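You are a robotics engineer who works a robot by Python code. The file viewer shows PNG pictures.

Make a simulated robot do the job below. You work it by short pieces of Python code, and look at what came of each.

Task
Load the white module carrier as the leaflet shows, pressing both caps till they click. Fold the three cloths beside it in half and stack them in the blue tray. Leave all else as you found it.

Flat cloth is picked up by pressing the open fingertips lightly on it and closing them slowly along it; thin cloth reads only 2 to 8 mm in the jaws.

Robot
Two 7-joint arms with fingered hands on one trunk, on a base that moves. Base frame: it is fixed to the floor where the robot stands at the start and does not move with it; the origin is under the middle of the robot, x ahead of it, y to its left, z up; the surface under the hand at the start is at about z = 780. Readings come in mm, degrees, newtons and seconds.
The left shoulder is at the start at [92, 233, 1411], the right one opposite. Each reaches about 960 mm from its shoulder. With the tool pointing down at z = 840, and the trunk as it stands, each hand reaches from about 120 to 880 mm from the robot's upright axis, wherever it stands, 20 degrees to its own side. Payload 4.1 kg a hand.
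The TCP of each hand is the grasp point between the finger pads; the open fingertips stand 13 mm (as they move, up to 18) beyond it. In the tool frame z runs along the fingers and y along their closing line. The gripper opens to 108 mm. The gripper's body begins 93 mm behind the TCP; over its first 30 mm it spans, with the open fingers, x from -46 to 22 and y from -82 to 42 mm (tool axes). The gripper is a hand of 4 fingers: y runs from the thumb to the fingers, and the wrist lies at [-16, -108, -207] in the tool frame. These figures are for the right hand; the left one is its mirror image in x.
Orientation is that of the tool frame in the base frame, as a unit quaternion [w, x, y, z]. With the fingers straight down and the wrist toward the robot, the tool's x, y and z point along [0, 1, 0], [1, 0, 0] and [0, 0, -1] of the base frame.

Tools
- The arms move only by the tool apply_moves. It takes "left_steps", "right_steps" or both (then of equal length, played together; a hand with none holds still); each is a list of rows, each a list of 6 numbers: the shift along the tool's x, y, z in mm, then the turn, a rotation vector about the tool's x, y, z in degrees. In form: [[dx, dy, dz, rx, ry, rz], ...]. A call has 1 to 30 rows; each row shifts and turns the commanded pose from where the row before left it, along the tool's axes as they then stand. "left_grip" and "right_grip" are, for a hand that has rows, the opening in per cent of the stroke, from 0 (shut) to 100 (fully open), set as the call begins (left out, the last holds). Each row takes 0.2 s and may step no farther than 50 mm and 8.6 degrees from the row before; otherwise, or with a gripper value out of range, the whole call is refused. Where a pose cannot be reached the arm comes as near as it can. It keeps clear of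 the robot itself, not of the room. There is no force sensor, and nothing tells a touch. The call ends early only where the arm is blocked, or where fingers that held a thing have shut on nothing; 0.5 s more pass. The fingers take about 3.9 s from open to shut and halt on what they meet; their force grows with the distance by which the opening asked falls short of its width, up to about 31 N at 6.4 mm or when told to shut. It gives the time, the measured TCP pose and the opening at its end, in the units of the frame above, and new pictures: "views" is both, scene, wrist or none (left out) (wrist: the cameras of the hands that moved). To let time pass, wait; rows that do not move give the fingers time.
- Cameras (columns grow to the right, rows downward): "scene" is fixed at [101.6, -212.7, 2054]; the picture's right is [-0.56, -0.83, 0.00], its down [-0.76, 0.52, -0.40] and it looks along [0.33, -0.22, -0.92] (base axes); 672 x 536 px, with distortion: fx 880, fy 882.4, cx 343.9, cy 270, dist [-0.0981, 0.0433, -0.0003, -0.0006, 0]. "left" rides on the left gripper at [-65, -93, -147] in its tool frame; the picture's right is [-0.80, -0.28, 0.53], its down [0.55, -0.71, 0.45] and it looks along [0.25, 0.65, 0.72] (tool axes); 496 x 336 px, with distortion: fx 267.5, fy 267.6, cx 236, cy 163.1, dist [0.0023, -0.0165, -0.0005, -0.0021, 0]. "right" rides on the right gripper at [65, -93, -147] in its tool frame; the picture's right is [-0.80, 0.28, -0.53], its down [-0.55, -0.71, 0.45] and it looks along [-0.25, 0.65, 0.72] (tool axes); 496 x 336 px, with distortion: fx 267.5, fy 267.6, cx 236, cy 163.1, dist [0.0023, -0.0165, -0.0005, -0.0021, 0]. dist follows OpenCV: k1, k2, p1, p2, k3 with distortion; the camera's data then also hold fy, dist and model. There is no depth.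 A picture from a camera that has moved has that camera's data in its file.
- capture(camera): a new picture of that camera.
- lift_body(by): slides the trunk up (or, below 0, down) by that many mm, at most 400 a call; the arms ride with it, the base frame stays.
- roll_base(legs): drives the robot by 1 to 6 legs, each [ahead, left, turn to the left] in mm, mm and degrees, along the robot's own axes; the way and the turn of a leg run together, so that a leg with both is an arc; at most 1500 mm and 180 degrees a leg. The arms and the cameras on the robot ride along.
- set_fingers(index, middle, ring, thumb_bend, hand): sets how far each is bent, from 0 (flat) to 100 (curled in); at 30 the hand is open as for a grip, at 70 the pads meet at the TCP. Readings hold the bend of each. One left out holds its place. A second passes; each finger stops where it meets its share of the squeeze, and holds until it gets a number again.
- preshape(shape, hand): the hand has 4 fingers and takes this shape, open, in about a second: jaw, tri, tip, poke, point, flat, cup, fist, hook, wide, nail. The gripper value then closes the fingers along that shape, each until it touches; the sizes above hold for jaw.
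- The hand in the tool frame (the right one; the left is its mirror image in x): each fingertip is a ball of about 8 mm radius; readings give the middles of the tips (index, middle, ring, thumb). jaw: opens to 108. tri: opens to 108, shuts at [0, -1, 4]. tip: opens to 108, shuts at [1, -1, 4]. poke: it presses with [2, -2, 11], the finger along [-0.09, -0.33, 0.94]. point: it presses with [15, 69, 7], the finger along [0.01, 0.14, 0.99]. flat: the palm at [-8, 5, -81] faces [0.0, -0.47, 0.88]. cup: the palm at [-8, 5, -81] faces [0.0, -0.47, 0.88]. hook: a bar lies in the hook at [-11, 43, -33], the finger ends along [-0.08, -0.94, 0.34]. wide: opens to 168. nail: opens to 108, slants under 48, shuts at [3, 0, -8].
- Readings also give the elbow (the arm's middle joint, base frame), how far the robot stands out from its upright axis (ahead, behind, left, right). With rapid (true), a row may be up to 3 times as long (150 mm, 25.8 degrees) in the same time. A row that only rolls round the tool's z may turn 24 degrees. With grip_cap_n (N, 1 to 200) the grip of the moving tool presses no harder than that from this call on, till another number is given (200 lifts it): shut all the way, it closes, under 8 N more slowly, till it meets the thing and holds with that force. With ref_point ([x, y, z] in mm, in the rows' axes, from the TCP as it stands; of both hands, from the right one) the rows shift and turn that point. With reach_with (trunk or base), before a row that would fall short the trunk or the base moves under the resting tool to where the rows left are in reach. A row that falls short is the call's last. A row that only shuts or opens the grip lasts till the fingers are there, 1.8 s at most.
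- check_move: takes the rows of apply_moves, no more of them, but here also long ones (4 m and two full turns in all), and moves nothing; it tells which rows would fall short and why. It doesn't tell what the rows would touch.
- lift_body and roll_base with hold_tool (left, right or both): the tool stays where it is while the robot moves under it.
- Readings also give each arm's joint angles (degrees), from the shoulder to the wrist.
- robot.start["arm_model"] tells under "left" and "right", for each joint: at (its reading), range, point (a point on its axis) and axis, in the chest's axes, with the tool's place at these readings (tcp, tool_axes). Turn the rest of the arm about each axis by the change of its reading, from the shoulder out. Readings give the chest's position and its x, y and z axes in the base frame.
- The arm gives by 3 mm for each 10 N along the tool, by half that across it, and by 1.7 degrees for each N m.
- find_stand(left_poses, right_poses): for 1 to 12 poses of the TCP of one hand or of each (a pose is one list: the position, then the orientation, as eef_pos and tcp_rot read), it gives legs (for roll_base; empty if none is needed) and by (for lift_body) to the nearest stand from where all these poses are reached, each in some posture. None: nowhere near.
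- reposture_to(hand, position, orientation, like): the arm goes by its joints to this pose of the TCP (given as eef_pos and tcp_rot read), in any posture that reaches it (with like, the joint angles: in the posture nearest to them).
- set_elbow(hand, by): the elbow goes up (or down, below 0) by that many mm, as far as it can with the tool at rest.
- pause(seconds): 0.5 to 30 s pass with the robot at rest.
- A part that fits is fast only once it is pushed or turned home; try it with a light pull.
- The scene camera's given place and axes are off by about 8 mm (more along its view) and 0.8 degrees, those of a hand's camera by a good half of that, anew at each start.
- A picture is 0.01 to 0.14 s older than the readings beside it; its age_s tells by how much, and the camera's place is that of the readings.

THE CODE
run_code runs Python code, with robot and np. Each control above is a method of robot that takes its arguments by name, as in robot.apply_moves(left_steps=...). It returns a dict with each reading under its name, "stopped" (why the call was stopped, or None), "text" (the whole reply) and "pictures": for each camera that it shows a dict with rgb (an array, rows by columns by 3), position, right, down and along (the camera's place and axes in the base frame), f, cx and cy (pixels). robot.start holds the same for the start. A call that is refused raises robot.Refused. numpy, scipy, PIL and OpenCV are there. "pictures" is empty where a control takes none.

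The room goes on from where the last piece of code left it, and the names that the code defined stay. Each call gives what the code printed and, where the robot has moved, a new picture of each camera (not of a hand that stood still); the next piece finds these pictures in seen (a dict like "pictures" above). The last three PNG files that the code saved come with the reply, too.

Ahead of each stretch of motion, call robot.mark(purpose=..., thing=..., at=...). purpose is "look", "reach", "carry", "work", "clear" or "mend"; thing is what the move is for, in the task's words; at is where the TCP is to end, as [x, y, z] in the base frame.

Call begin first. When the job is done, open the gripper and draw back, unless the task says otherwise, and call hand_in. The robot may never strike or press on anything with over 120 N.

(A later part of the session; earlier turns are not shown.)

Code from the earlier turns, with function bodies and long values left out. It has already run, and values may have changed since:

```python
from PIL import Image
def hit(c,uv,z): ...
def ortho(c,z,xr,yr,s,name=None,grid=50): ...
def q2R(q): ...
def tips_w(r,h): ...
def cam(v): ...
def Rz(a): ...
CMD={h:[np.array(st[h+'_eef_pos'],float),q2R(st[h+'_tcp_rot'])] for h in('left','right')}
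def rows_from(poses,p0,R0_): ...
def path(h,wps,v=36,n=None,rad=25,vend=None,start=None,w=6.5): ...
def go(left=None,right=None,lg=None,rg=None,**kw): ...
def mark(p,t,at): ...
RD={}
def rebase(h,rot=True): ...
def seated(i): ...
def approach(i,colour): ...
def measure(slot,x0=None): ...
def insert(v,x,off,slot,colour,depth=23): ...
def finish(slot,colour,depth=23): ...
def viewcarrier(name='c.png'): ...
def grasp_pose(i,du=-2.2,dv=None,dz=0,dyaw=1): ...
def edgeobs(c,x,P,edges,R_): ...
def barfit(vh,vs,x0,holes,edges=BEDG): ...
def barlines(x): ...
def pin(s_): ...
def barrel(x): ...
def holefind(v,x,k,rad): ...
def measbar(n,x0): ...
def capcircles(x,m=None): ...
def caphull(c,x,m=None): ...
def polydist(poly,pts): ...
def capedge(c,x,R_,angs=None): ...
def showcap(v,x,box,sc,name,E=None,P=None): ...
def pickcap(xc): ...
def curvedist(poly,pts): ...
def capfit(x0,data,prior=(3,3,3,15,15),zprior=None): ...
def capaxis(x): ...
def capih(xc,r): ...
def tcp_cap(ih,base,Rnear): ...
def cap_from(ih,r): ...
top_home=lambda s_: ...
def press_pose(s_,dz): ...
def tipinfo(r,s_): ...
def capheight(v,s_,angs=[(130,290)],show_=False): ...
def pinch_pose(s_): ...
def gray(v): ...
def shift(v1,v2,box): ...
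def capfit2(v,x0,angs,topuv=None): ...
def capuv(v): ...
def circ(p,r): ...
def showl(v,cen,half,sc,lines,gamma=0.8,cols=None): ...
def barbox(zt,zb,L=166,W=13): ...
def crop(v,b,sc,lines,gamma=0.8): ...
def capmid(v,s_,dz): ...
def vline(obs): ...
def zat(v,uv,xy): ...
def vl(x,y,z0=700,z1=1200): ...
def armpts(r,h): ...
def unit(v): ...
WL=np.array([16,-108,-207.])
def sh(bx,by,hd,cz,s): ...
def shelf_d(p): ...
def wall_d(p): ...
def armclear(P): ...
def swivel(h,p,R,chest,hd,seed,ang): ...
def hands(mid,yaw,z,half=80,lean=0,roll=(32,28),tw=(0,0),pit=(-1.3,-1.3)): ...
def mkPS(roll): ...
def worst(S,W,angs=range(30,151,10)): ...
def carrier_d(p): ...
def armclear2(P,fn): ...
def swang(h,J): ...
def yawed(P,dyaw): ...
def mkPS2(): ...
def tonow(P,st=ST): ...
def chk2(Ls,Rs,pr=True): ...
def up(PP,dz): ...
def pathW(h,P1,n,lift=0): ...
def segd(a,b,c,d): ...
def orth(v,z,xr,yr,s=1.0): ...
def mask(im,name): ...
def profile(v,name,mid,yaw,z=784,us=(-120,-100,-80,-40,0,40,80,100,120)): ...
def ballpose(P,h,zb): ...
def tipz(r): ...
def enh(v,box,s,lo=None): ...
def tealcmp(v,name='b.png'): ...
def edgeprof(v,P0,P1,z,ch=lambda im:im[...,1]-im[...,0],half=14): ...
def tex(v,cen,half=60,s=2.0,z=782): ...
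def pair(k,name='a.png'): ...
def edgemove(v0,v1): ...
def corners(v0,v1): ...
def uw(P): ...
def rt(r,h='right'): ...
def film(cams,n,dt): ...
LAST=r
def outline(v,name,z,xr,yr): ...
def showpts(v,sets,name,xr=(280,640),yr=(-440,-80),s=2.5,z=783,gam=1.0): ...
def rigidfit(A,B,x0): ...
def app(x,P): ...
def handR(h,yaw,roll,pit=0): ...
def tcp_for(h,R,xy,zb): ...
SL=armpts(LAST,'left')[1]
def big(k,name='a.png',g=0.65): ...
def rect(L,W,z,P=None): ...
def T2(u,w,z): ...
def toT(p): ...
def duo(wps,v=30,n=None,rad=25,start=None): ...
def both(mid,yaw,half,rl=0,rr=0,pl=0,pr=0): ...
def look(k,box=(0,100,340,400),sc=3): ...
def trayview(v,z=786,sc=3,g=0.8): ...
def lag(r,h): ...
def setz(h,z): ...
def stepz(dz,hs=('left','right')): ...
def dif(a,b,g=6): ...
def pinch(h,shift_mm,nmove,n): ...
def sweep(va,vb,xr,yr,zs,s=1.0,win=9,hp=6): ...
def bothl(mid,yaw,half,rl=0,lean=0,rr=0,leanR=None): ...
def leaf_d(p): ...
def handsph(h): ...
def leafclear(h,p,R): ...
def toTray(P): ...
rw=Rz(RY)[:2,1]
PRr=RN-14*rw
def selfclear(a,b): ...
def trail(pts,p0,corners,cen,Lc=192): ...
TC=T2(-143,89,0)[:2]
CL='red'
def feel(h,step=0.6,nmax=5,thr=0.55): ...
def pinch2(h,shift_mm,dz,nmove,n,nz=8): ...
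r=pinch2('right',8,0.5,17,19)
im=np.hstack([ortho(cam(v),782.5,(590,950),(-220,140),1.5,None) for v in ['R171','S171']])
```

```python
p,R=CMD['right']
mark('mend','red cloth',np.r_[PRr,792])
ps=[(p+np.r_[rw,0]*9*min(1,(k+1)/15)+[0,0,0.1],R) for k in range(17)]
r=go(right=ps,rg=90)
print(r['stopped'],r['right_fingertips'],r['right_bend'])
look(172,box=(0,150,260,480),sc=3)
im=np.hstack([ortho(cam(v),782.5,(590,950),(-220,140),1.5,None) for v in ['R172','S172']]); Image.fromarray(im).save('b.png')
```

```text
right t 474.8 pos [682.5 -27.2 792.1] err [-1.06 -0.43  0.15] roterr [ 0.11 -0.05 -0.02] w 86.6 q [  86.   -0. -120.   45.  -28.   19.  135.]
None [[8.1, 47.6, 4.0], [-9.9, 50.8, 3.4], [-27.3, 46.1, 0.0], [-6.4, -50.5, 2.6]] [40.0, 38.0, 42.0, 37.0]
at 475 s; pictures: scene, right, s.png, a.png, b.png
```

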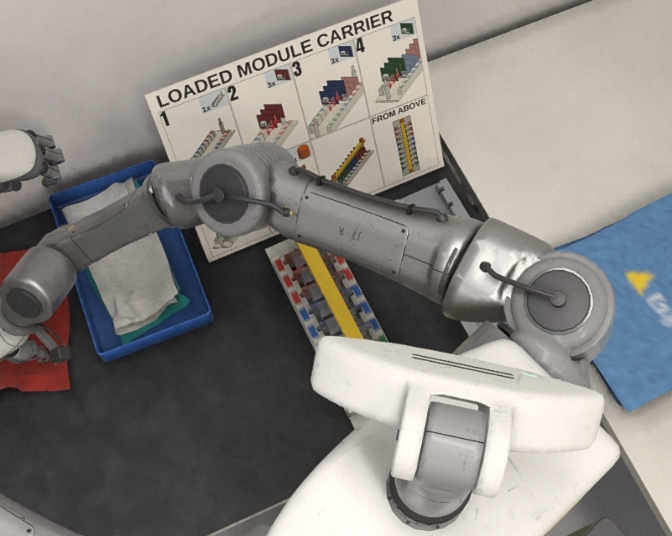

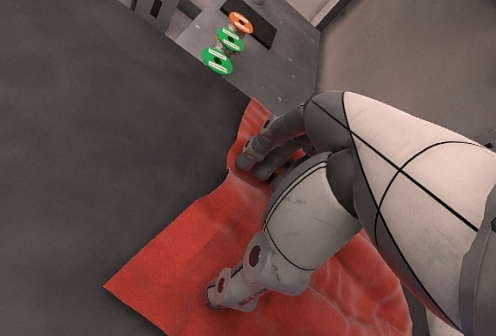

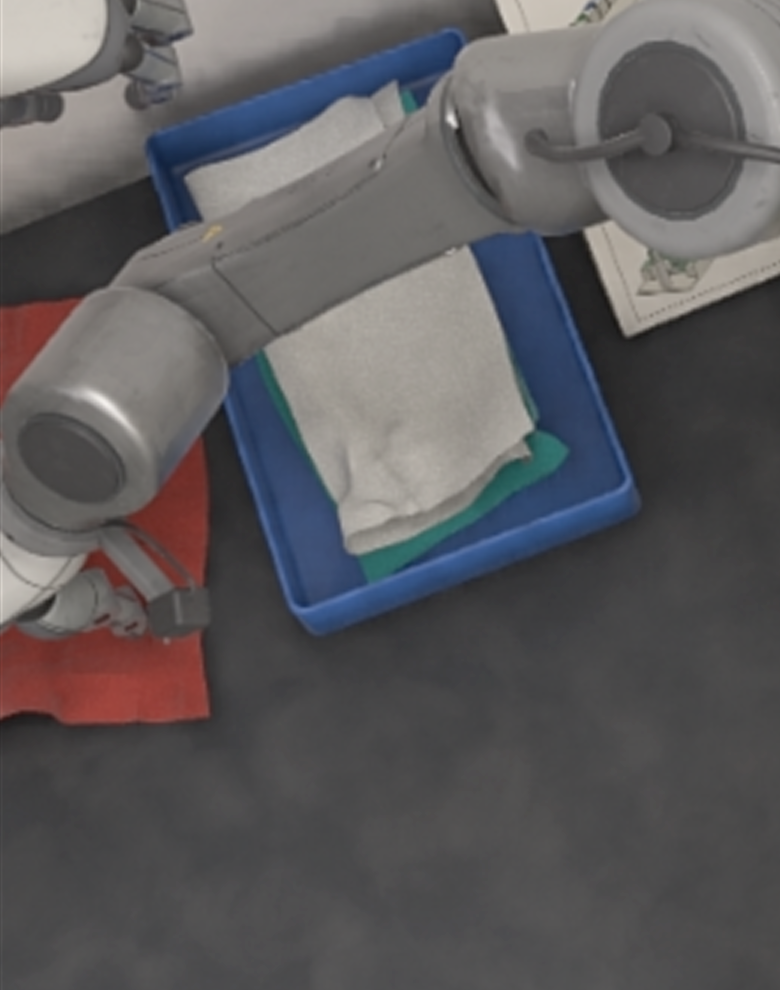

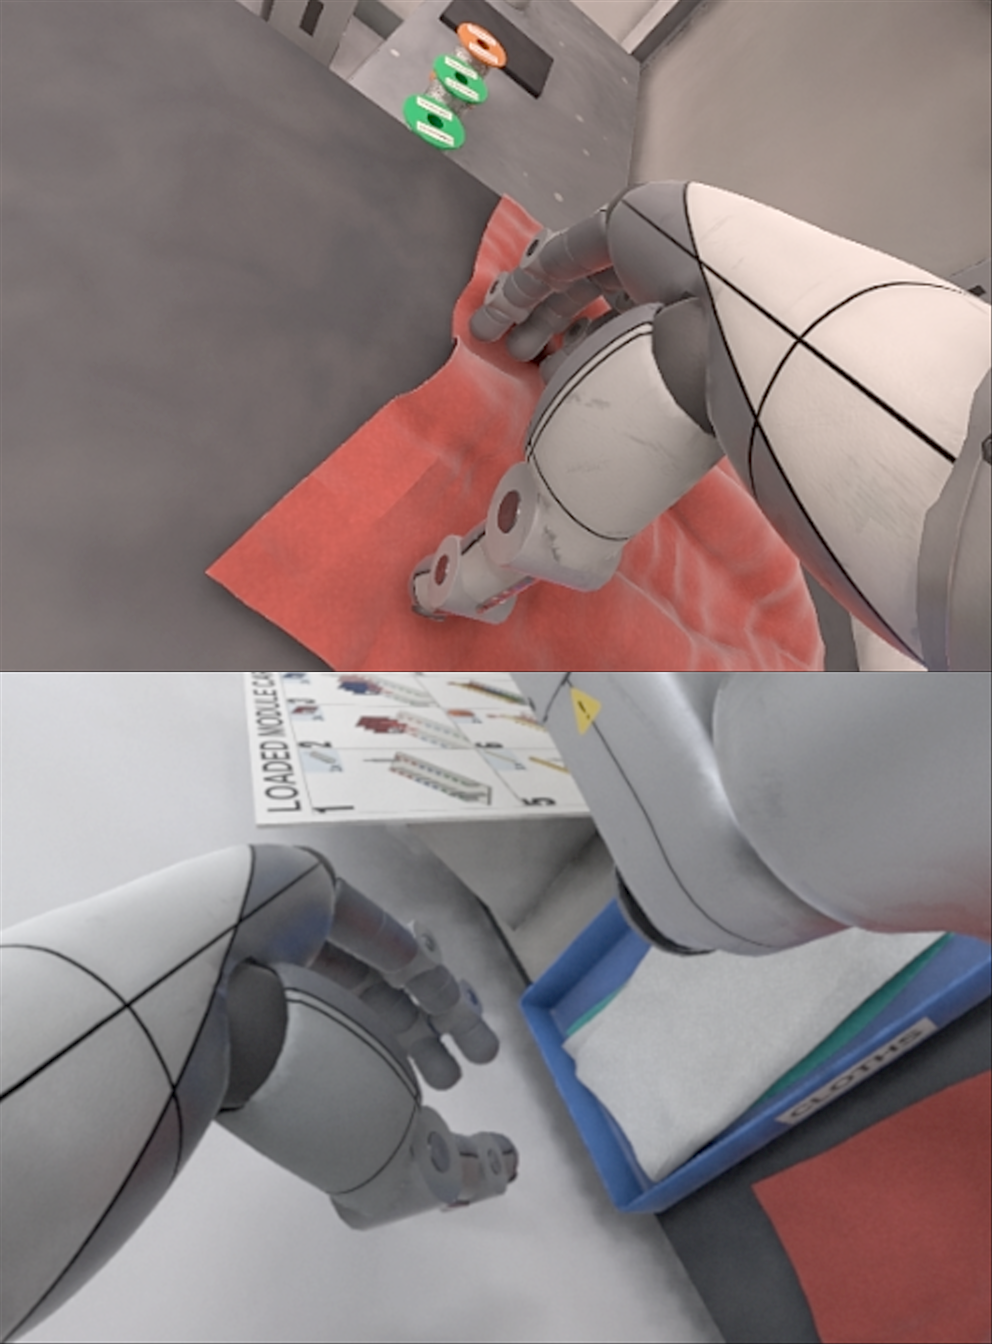

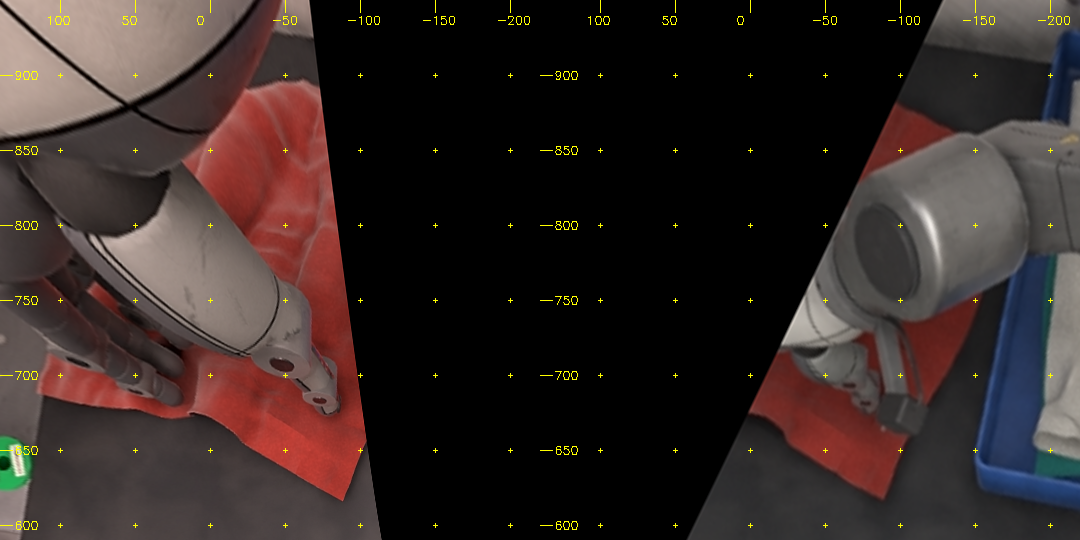

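```python
RRr=handR('right',-12,0,-0.8); P2=np.array([696.5,2.0])
p=CMD['right'][0]
rp=path('right',[(p+[0,0,18],None),(np.r_[P2,812],RRr)],n=8,rad=8)
rp=[(p+[0,0,6],CMD['right'][1])]+rp[2:]+path('right',[(np.r_[P2,792.5],RRr)],n=4,start=rp[-1])
mark('reach','red cloth',np.r_[P2,792.5])
r=go(right=rp,rg=41)
print(tips_w(r,'right').round(1),r['right_bend'])
look(173,box=(0,150,260,480),sc=3)
im=np.hstack([ortho(cam(v),782.5,(590,950),(-220,140),1.5,None) for v in ['R173','S173']]); Image.fromarray(im).save('b.png')
```

```text
right t 476.9 pos [696.    1.8 809.8] err [-0.5 -0.2 17.3] roterr [-0.1   0.21  0.06] w 44.6 q [  86.   -5. -120.   35.  -25.   25.  134.]
STOPPED time_s: 476.9
left_eef_pos: [833.4, -199.2, 986.4]
left_tcp_rot: [0.018, 0.981, -0.098, 0.164]
left_gripper_width: 26.2
left_shape: jaw
left_bend: [61.0, 60.0, 60.0, 60.0]
left_fingertips: [[-9.4, 21.6, 4.2], [9.6, 21.0, 3.7], [26.9, 21.3, 1.6], [1.0, -20.6, 2.8]]
left_joint angles: [82.2, 42.8, -74.6, 76.5, 119.3, -55.0, -75.5]
left_elbow: [496.0, 69.0, 1240.0]
right_eef_pos: [696.0, 1.8, 809.8]
right_tcp_rot: [-0.001, 0.105, 0.994, 0.008]
right_gripper_width: 44.6
right_shape: jaw
right_bend: [54.0, 53.0, 53.0, 54.0]
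right_fingertips: [[8.2, 29.8, 3.7], [-9.7, 29.4, 4.4], [-27.0, 30.8, 0.6], [-3.1, -30.4, 3.1]]
right_joint angles: [86.1, -5.3, -119.7, 34.6, -24.8, 24.9, 134.0]
right_elbow: [542.0, -386.0, 1151.0]
right joints allow a turn about the tool's z of: [20.0, -10.0]
trunk travel left (down, up): [-726.0, 214.0]
robot x, y, heading: [102.1, -362.9, 7.7]
stands out: [790.0, 290.0, 450.0, 320.0]
chest position: [107.7, -361.1, 1218.9]
chest axes: [[0.9912, 0.1325, -0.0053], [-0.1325, 0.9912, -0.0016], [0.005, 0.0022, 1.0]]
stopped in row 8 (right hand): the held thing left the tool; the commanded pose is now the measured one
[[694.2  32.7 806.6]
 [711.6  28.6 805.8]
 [728.8  26.3 809.6]
 [692.7 -28.5 806.2]] [54.0, 53.0, 53.0, 54.0]
at 477 s; pictures: scene, right, s.png, a.png, b.png
```

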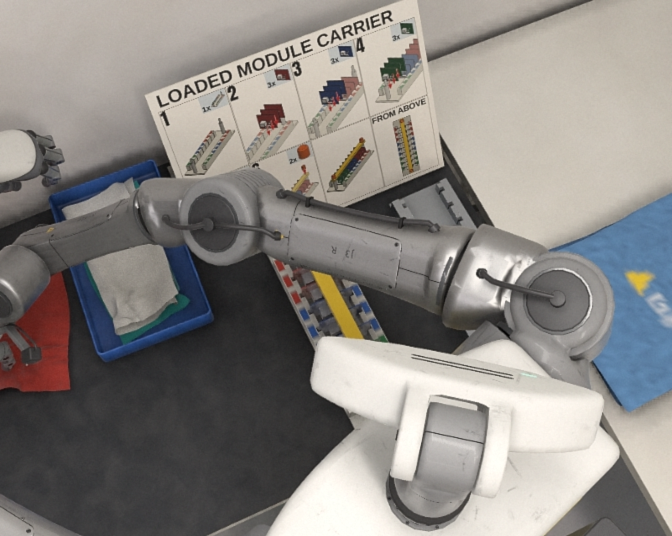

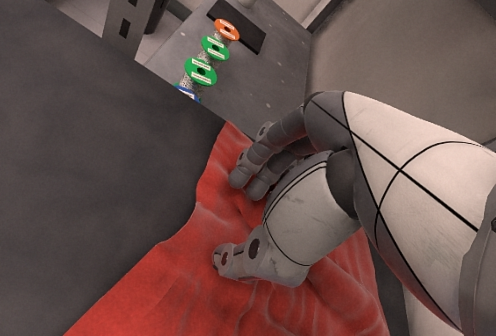

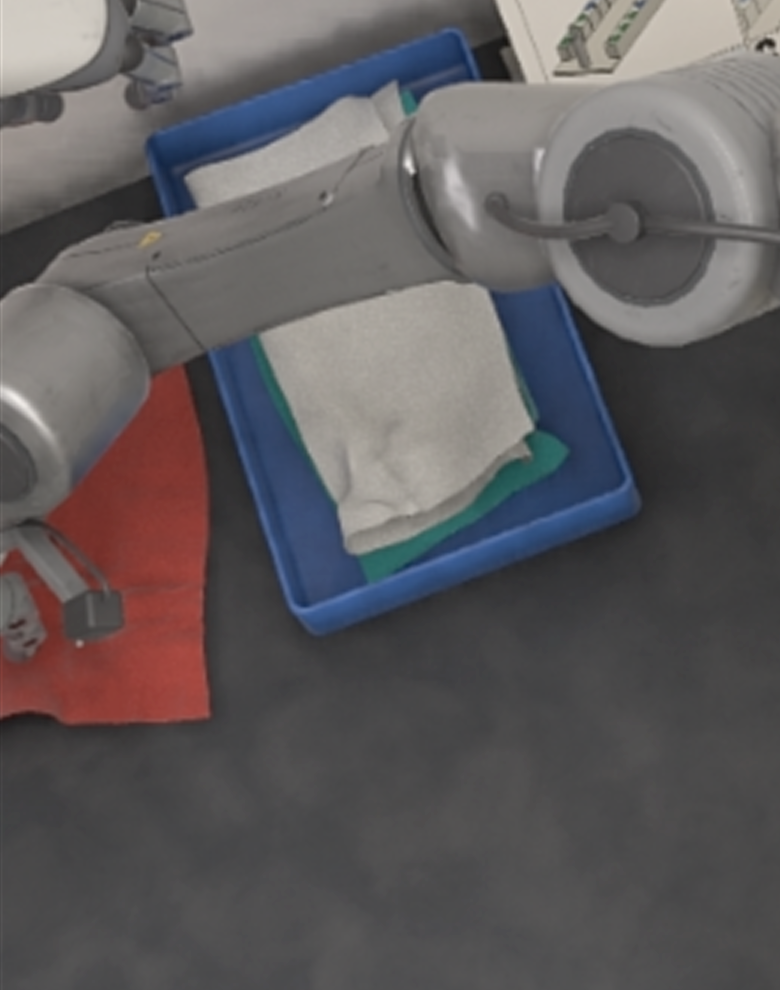

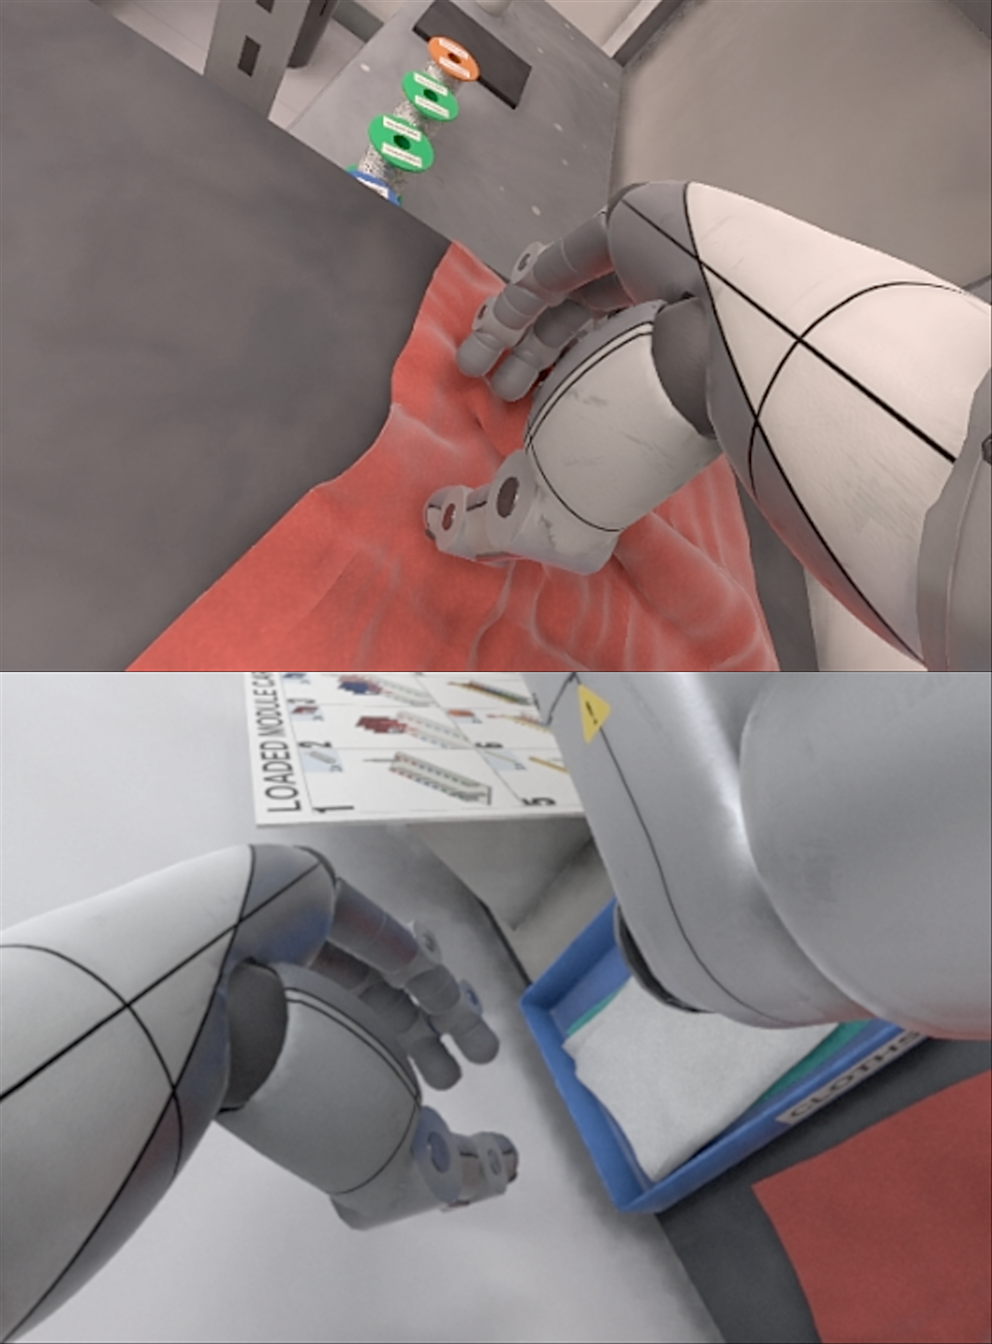

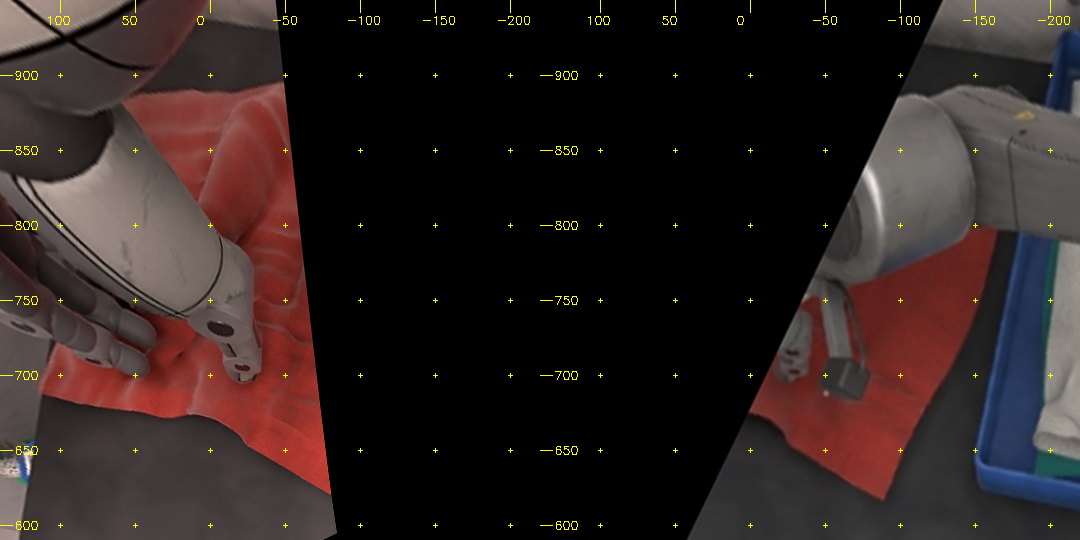

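```python
rebase('right')
rp=path('right',[(np.r_[P2,792.3],RRr)],n=4)
t=robot.check_move(right_steps=rows_from(rp,*CMD['right']))['text']; print(t)
if 'every row is in reach' in t:
    r=go(right=rp); print(tips_w(r,'right').round(1),r['right_bend'])
```

```text
every row is in reach
right fingertips at the last pose, as now bent (base frame): [[694.0, 33.0, 789.0], [712.0, 29.0, 789.0], [729.0, 26.0, 793.0], [693.0, -28.0, 789.0]]
right t 477.8 pos [696.8   1.8 793.2] err [ 0.3 -0.2  0.9] roterr [-0.09  0.32  0.06] w 44.6 q [  83.   -7. -120.   30.  -24.   26.  132.]
[[695.   32.7 790. ]
 [712.4  28.6 789.2]
 [729.6  26.3 792.9]
 [693.5 -28.5 789.6]] [54.0, 53.0, 53.0, 54.0]
at 478 s; pictures: scene, right
```

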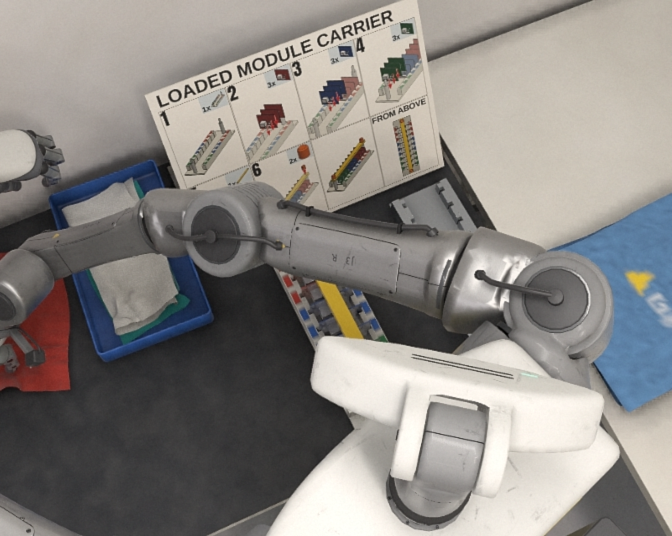

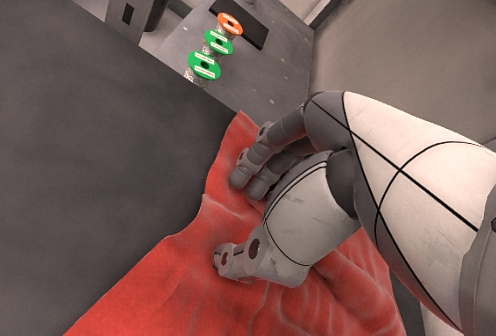

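```python
r=stepz(0.5,('right',))
```

```text
right t 478.4 pos [696.8   2.4 793.1] err [0.3 0.4 1.3] roterr [0.01 0.2  0.06] w 45.0 q [  83.   -7. -120.   30.  -24.   26.  132.]
right moved 0.1 tips z [789.8 789.1 792.8 789.2] [[8.2, 29.8, 3.7], [-9.7, 29.4, 4.4], [-27.0, 30.8, 0.6], [-2.4, -31.4, 3.5]]
at 478 s; pictures: scene
```

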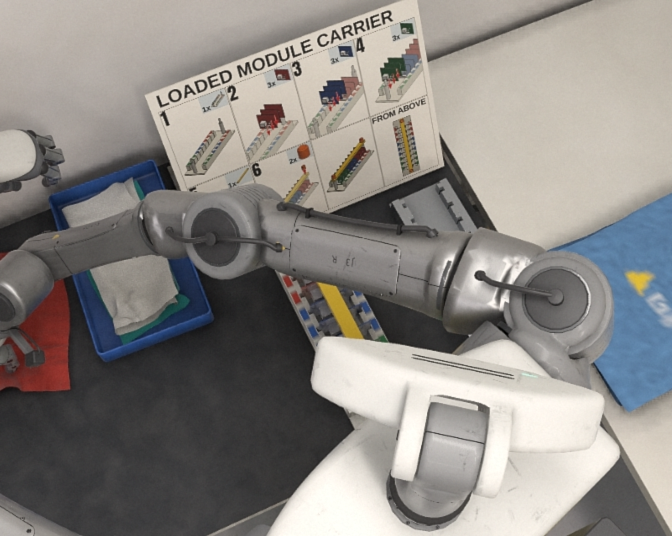

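```python
r=go(right=[setz('right',792.9)])
r=pinch2('right',17,0.7,8,9,nz=8)
print(r['stopped'],r['right_fingertips'],r['right_bend'])
look(174,box=(0,150,260,480),sc=3)
im=np.hstack([ortho(cam(v),782.5,(590,950),(-220,140),1.5,None) for v in ['R174','S174']]); Image.fromarray(im).save('b.png')
```

```text
right t 478.7 pos [696.8   1.8 793. ] err [ 0.3 -0.2  0.1] roterr [0.01 0.2  0.06] w 45.2 q [  83.   -7. -120.   30.  -24.   26.  132.]
right t 481.0 pos [692.5 -15.1 793.9] err [-0.47 -0.47  1.7 ] roterr [-0.2   0.34  0.06] w 0.0 q [  85.   -3. -120.   39.  -26.   22.  134.]
None [[8.2, 4.9, 4.8], [-10.0, 12.9, 3.4], [-26.4, 0.6, 0.9], [0.5, -9.0, 4.0]] [69.0, 67.0, 71.0, 70.0]
at 481 s; pictures: scene, right, s.png, a.png, b.png
```

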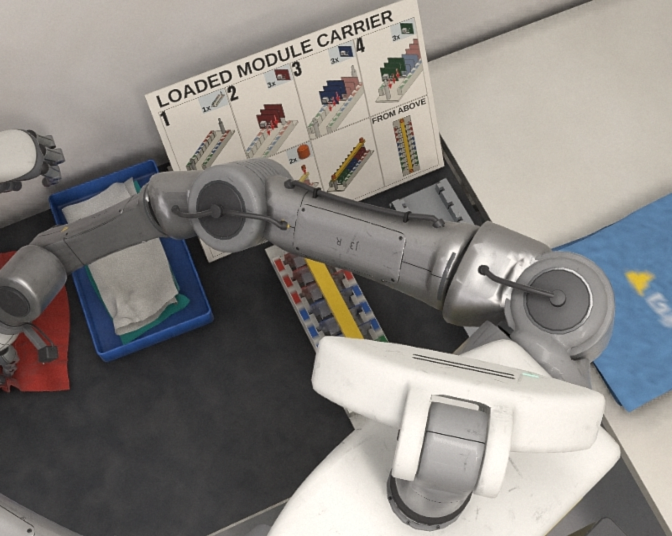

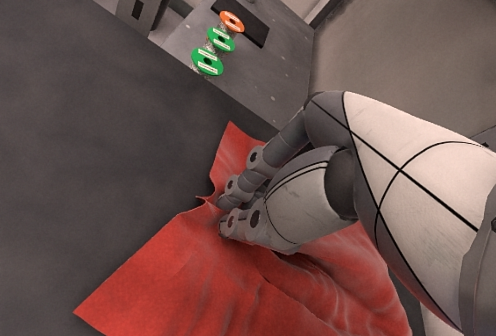

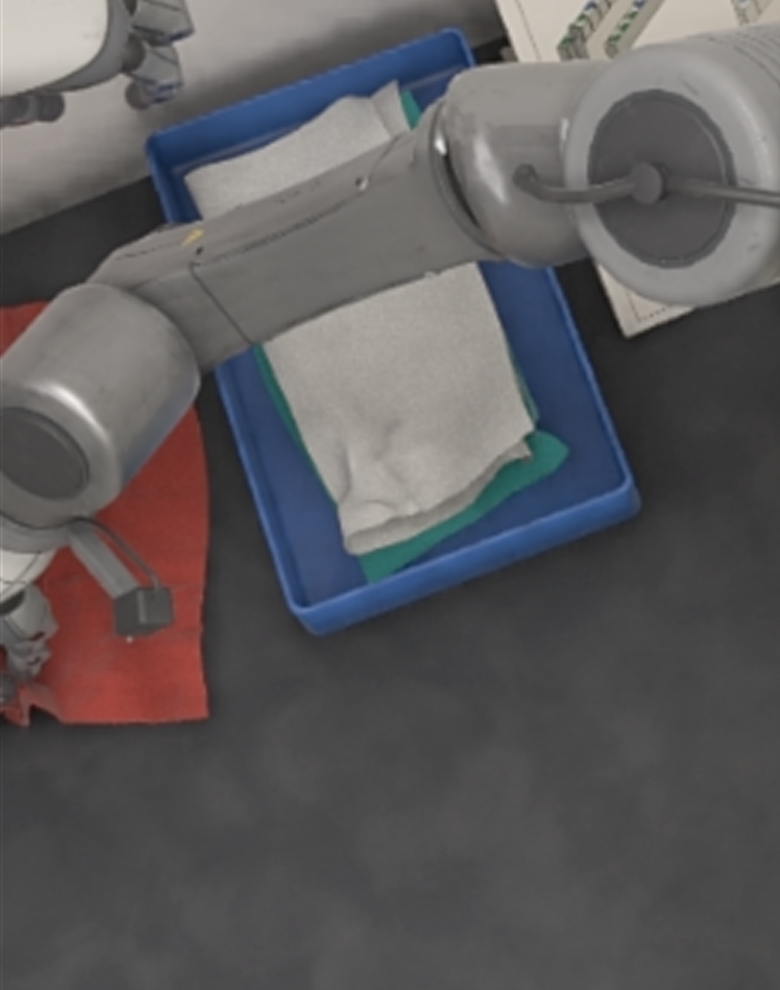

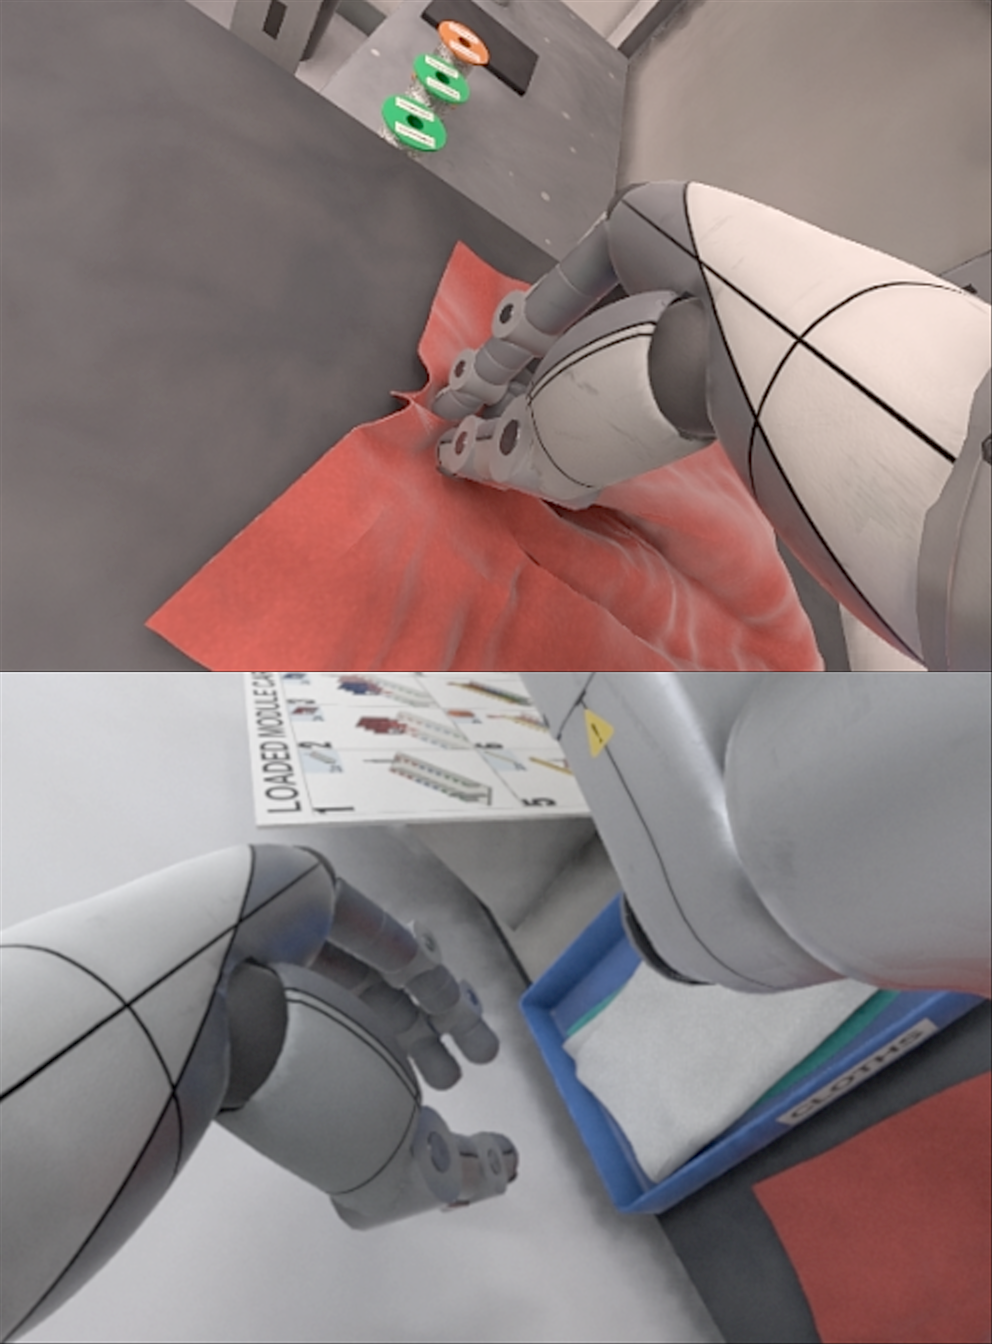

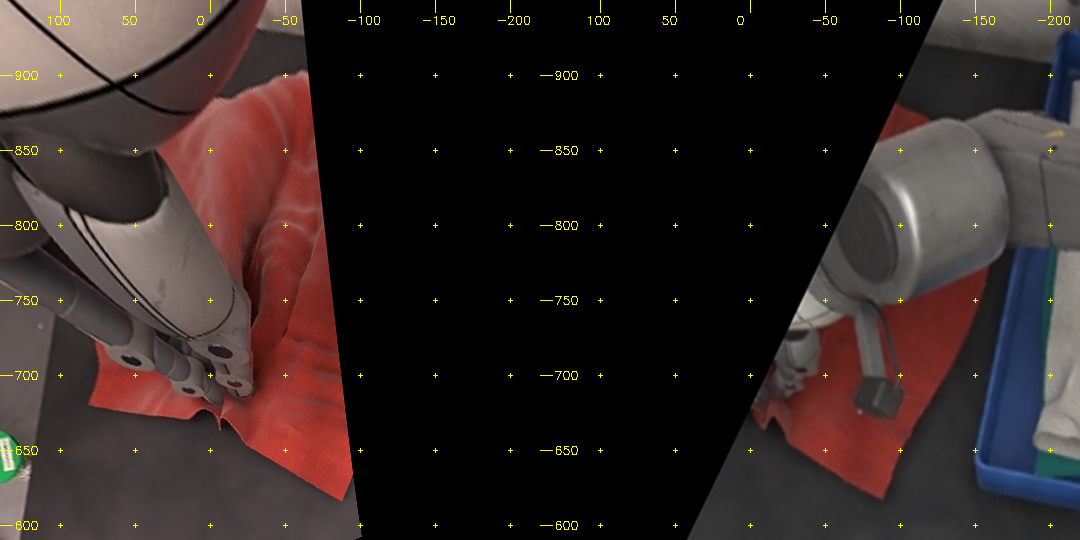

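```python
p=CMD['right'][0]
rp=path('right',[(p+[-4,1,18],None),(p+[-22,6,32],None)],n=5,rad=10)
mark('carry','red cloth',rp[-1][0])
r=go(right=rp)
print(r['stopped'],r['right_fingertips'],r['right_bend'])
look(175,box=(0,150,260,480),sc=3)
im=np.hstack([ortho(cam(v),782.5,(590,950),(-220,140),1.5,None) for v in ['R175','S175']]); Image.fromarray(im).save('b.png')
```

```text
right t 482.5 pos [670.5  -9.3 823.6] err [-0.47 -0.67 -0.6 ] roterr [-0.1   0.21  0.06] w 0.0 q [  91.   -0. -119.   48.  -33.   19.  144.]
None [[9.7, 5.2, 5.1], [-11.3, 6.5, 1.7], [-27.4, 1.4, 0.3], [1.8, -3.7, 2.7]] [68.0, 71.0, 72.0, 70.0]
at 483 s; pictures: scene, right, s.png, a.png, b.png
```

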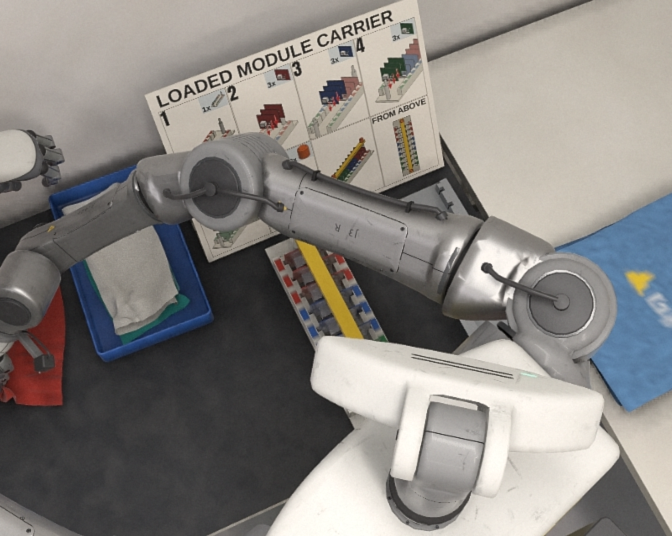

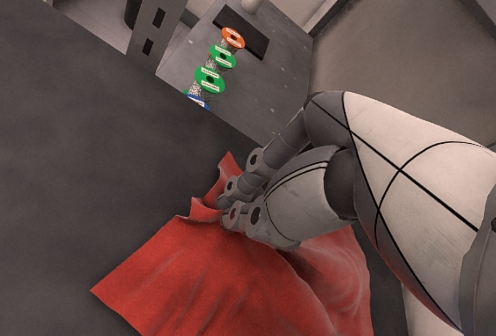

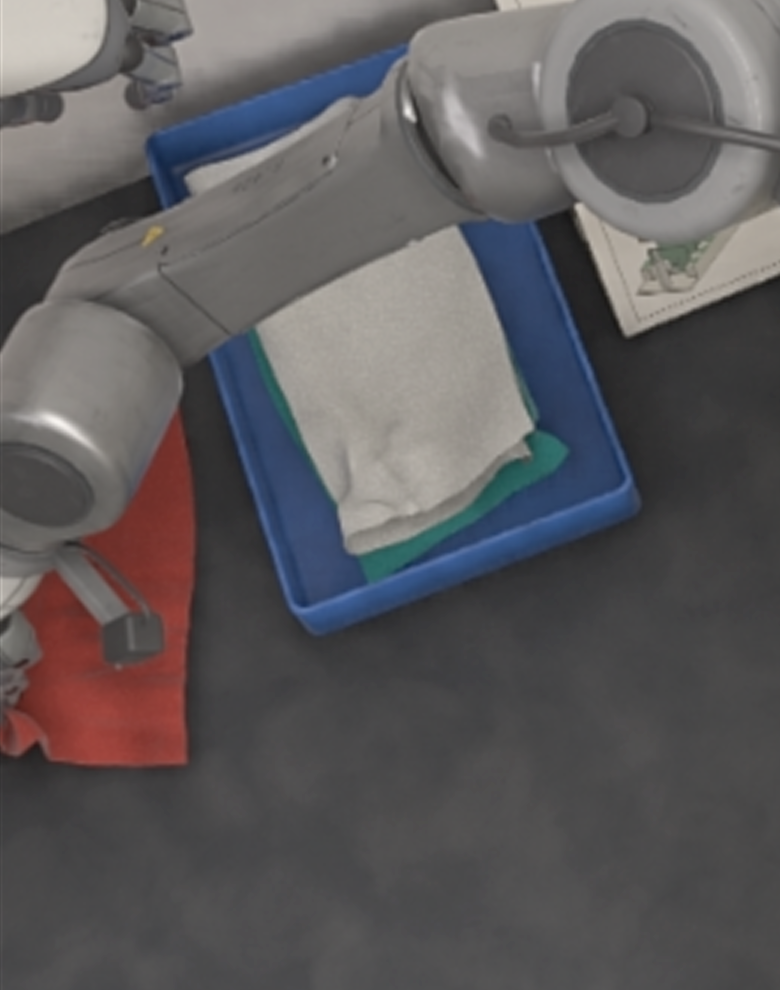

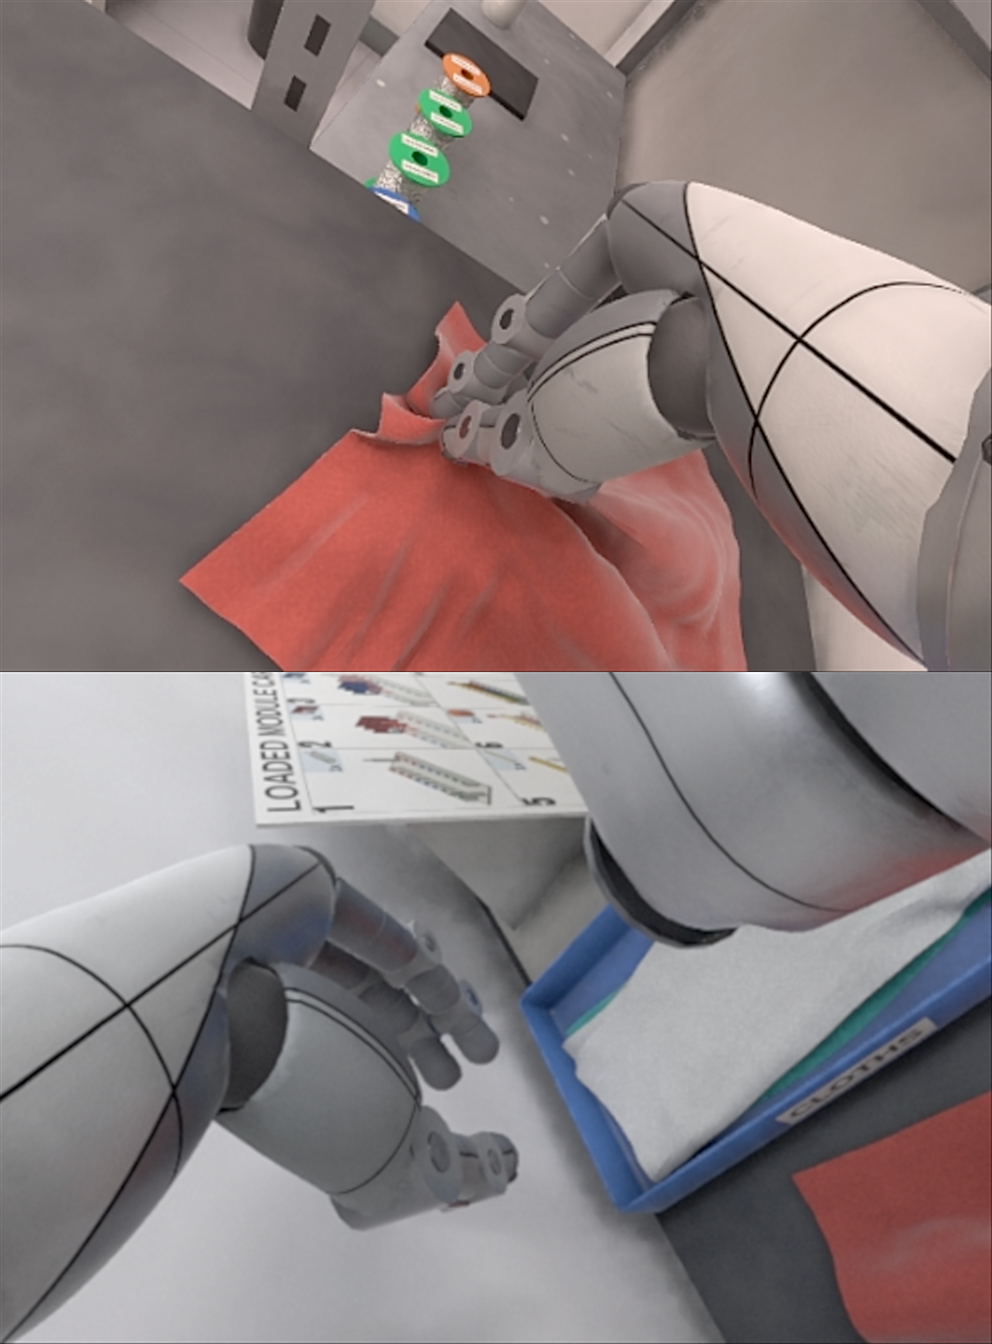

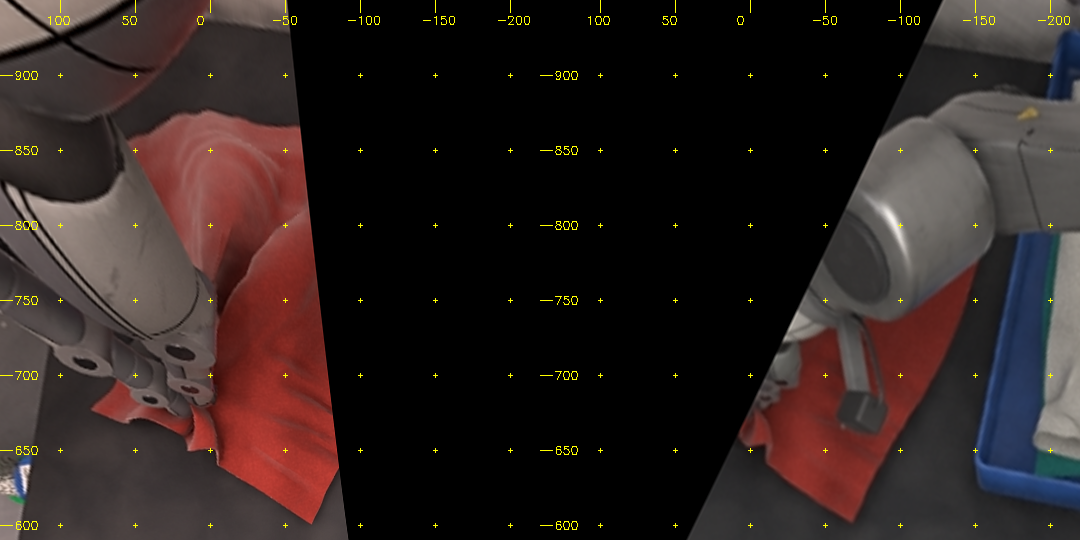

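```python
print('FR',hit(cam('L175'),(793/2,(1176-672)/2),782.5).round())
FR=hit(cam('L175'),(793/2,(1176-672)/2),782.5)[:2]
p0=CMD['right'][0][:2]; corn=np.array([[880,75],FR,[602,-68],[677,78],[835,-42.]])
for pts in [[(520,12),(430,-50),(378,-150)],[(500,15),(425,-40),(378,-150)],[(480,15),(415,-40),(378,-160)],[(460,15),(400,-50),(380,-170)]]:
    th,out=trail(pts,p0,corn,np.array([752,-30.]),Lc=190)
    cl=[]
    for C in out:
        a,b=C[2],C[1]; t=np.clip((TC-a)@(b-a)/((b-a)@(b-a)),0,1); q=a+t*(b-a); cr=(b-a)[0]*(TC-a)[1]-(b-a)[1]*(TC-a)[0]; sgn=np.sign(cr) if 0<t<1 else -1
        cl.append(-sgn*np.linalg.norm(TC-q))
    d=out[-1][4]-np.array(pts[-1]); yw=np.degrees(np.arctan2(d[1],d[0]))
    wr=np.r_[out[-1][4],793]+handR('left',yw,0)@WL+np.r_[20*Rz(yw)[:2,1],0]
    print(pts,'yaw',round(yw),'far pinch',out[-1][4].round(),'FR',out[-1][1].round(),'FL',out[-1][0].round(),'min gap',round(min(cl)),'shelf',round(worst(SL,wr)))
```

```text
FR [ 825. -173.  782.]
[(520, 12), (430, -50), (378, -150)] yaw 34 far pinch [517. -56.] FR [ 603. -155.] FL [465.  58.] min gap 8 shelf 75
[(500, 15), (425, -40), (378, -150)] yaw 36 far pinch [514. -52.] FR [ 603. -148.] FL [459.  60.] min gap 14 shelf 79
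[(480, 15), (415, -40), (378, -160)] yaw 39 far pinch [508. -54.] FR [ 603. -145.] FL [446.  55.] min gap 17 shelf 86
[(460, 15), (400, -50), (380, -170)] yaw 43 far pinch [502. -56.] FR [ 603. -140.] FL [433.  49.] min gap 19 shelf 91
at 483 s; pictures: none, as the robot has not moved
```

```python
pts=[(530,10),(440,-35),(380,-115)]
th,out=trail(pts,p0,corn,np.array([752,-30.]),Lc=190)
fp=out[-1][4]; d=fp-np.array(pts[-1]); yw=np.degrees(np.arctan2(d[1],d[0])); print(fp,yw,out[-1][1])
Rz_=lambda y: handR('right',y,0,-0.8)
rp=path('right',[((530,10,824),Rz_(-9)),((440,-35,824),Rz_(6)),((380,-115,824),Rz_(yw))],v=20,rad=45)
n=len(rp)
lp=path('left',[((715,-165,945),handR('left',-8,9)),((600,-105,890),handR('left',8,0)),(np.r_[fp+[8,0],845],handR('left',yw,0,0))],n=n,rad=50)
print(n,[round(selfclear(a,b)) for a,b in zip(lp,rp)]); print([round(worst(SL,a[0]+a[1]@WL)) for a in lp]); chk2(lp,rp)
```

```text
[530.2  -41.11] 26.19383624082537 [ 602.49 -150.86]
21 [39, 38, 38, 37, 37, 37, 39, 39, 38, 37, 40, 45, 47, 53, 58, 60, 67, 73, 77, 80, 82]
[65, 59, 50, 43, 37, 32, 28, 25, 22, 20, 21, 23, 27, 32, 36, 42, 47, 50, 54, 58, 59]
every row is in reach
at 483 s; pictures: scene
```

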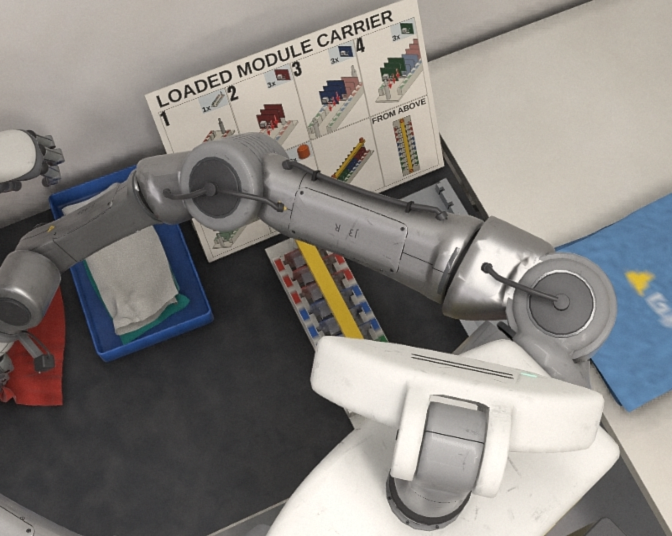

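```python
lp=path('left',[((715,-185,945),handR('left',-8,9)),((600,-118,890),handR('left',8,0)),(np.r_[fp+[8,0],850],handR('left',yw,0,0))],n=n,rad=50)
print(min(round(worst(SL,a[0]+a[1]@WL)) for a in lp))
mark('carry','red cloth',rp[-1][0])
r=go(left=lp,right=rp,lg=60)
look(176,box=(0,300,280,536),sc=4)
im=np.hstack([ortho(cam(v),782.5,(290,670),(-250,130),1.45,None) for v in ['S176','L176','R176']]); Image.fromarray(im).save('b.png')
```

```text
25
left t 489.6 pos [539.2 -40.9 848.6] err [ 1.    0.21 -1.4 ] roterr [-0.45 -0.1   0.43] w 62.9 q [  67.   82. -100.  130.   77.  -20.  -12.]
right t 489.6 pos [ 379.8 -115.8  823.6] err [-0.2 -0.8 -0.4] roterr [ 0.19  0.09 -0.04] w 0.0 q [  92.    9. -117.  113.   27.  -19.   57.]
at 490 s; pictures: scene, right, left, s.png, a.png, b.png
```

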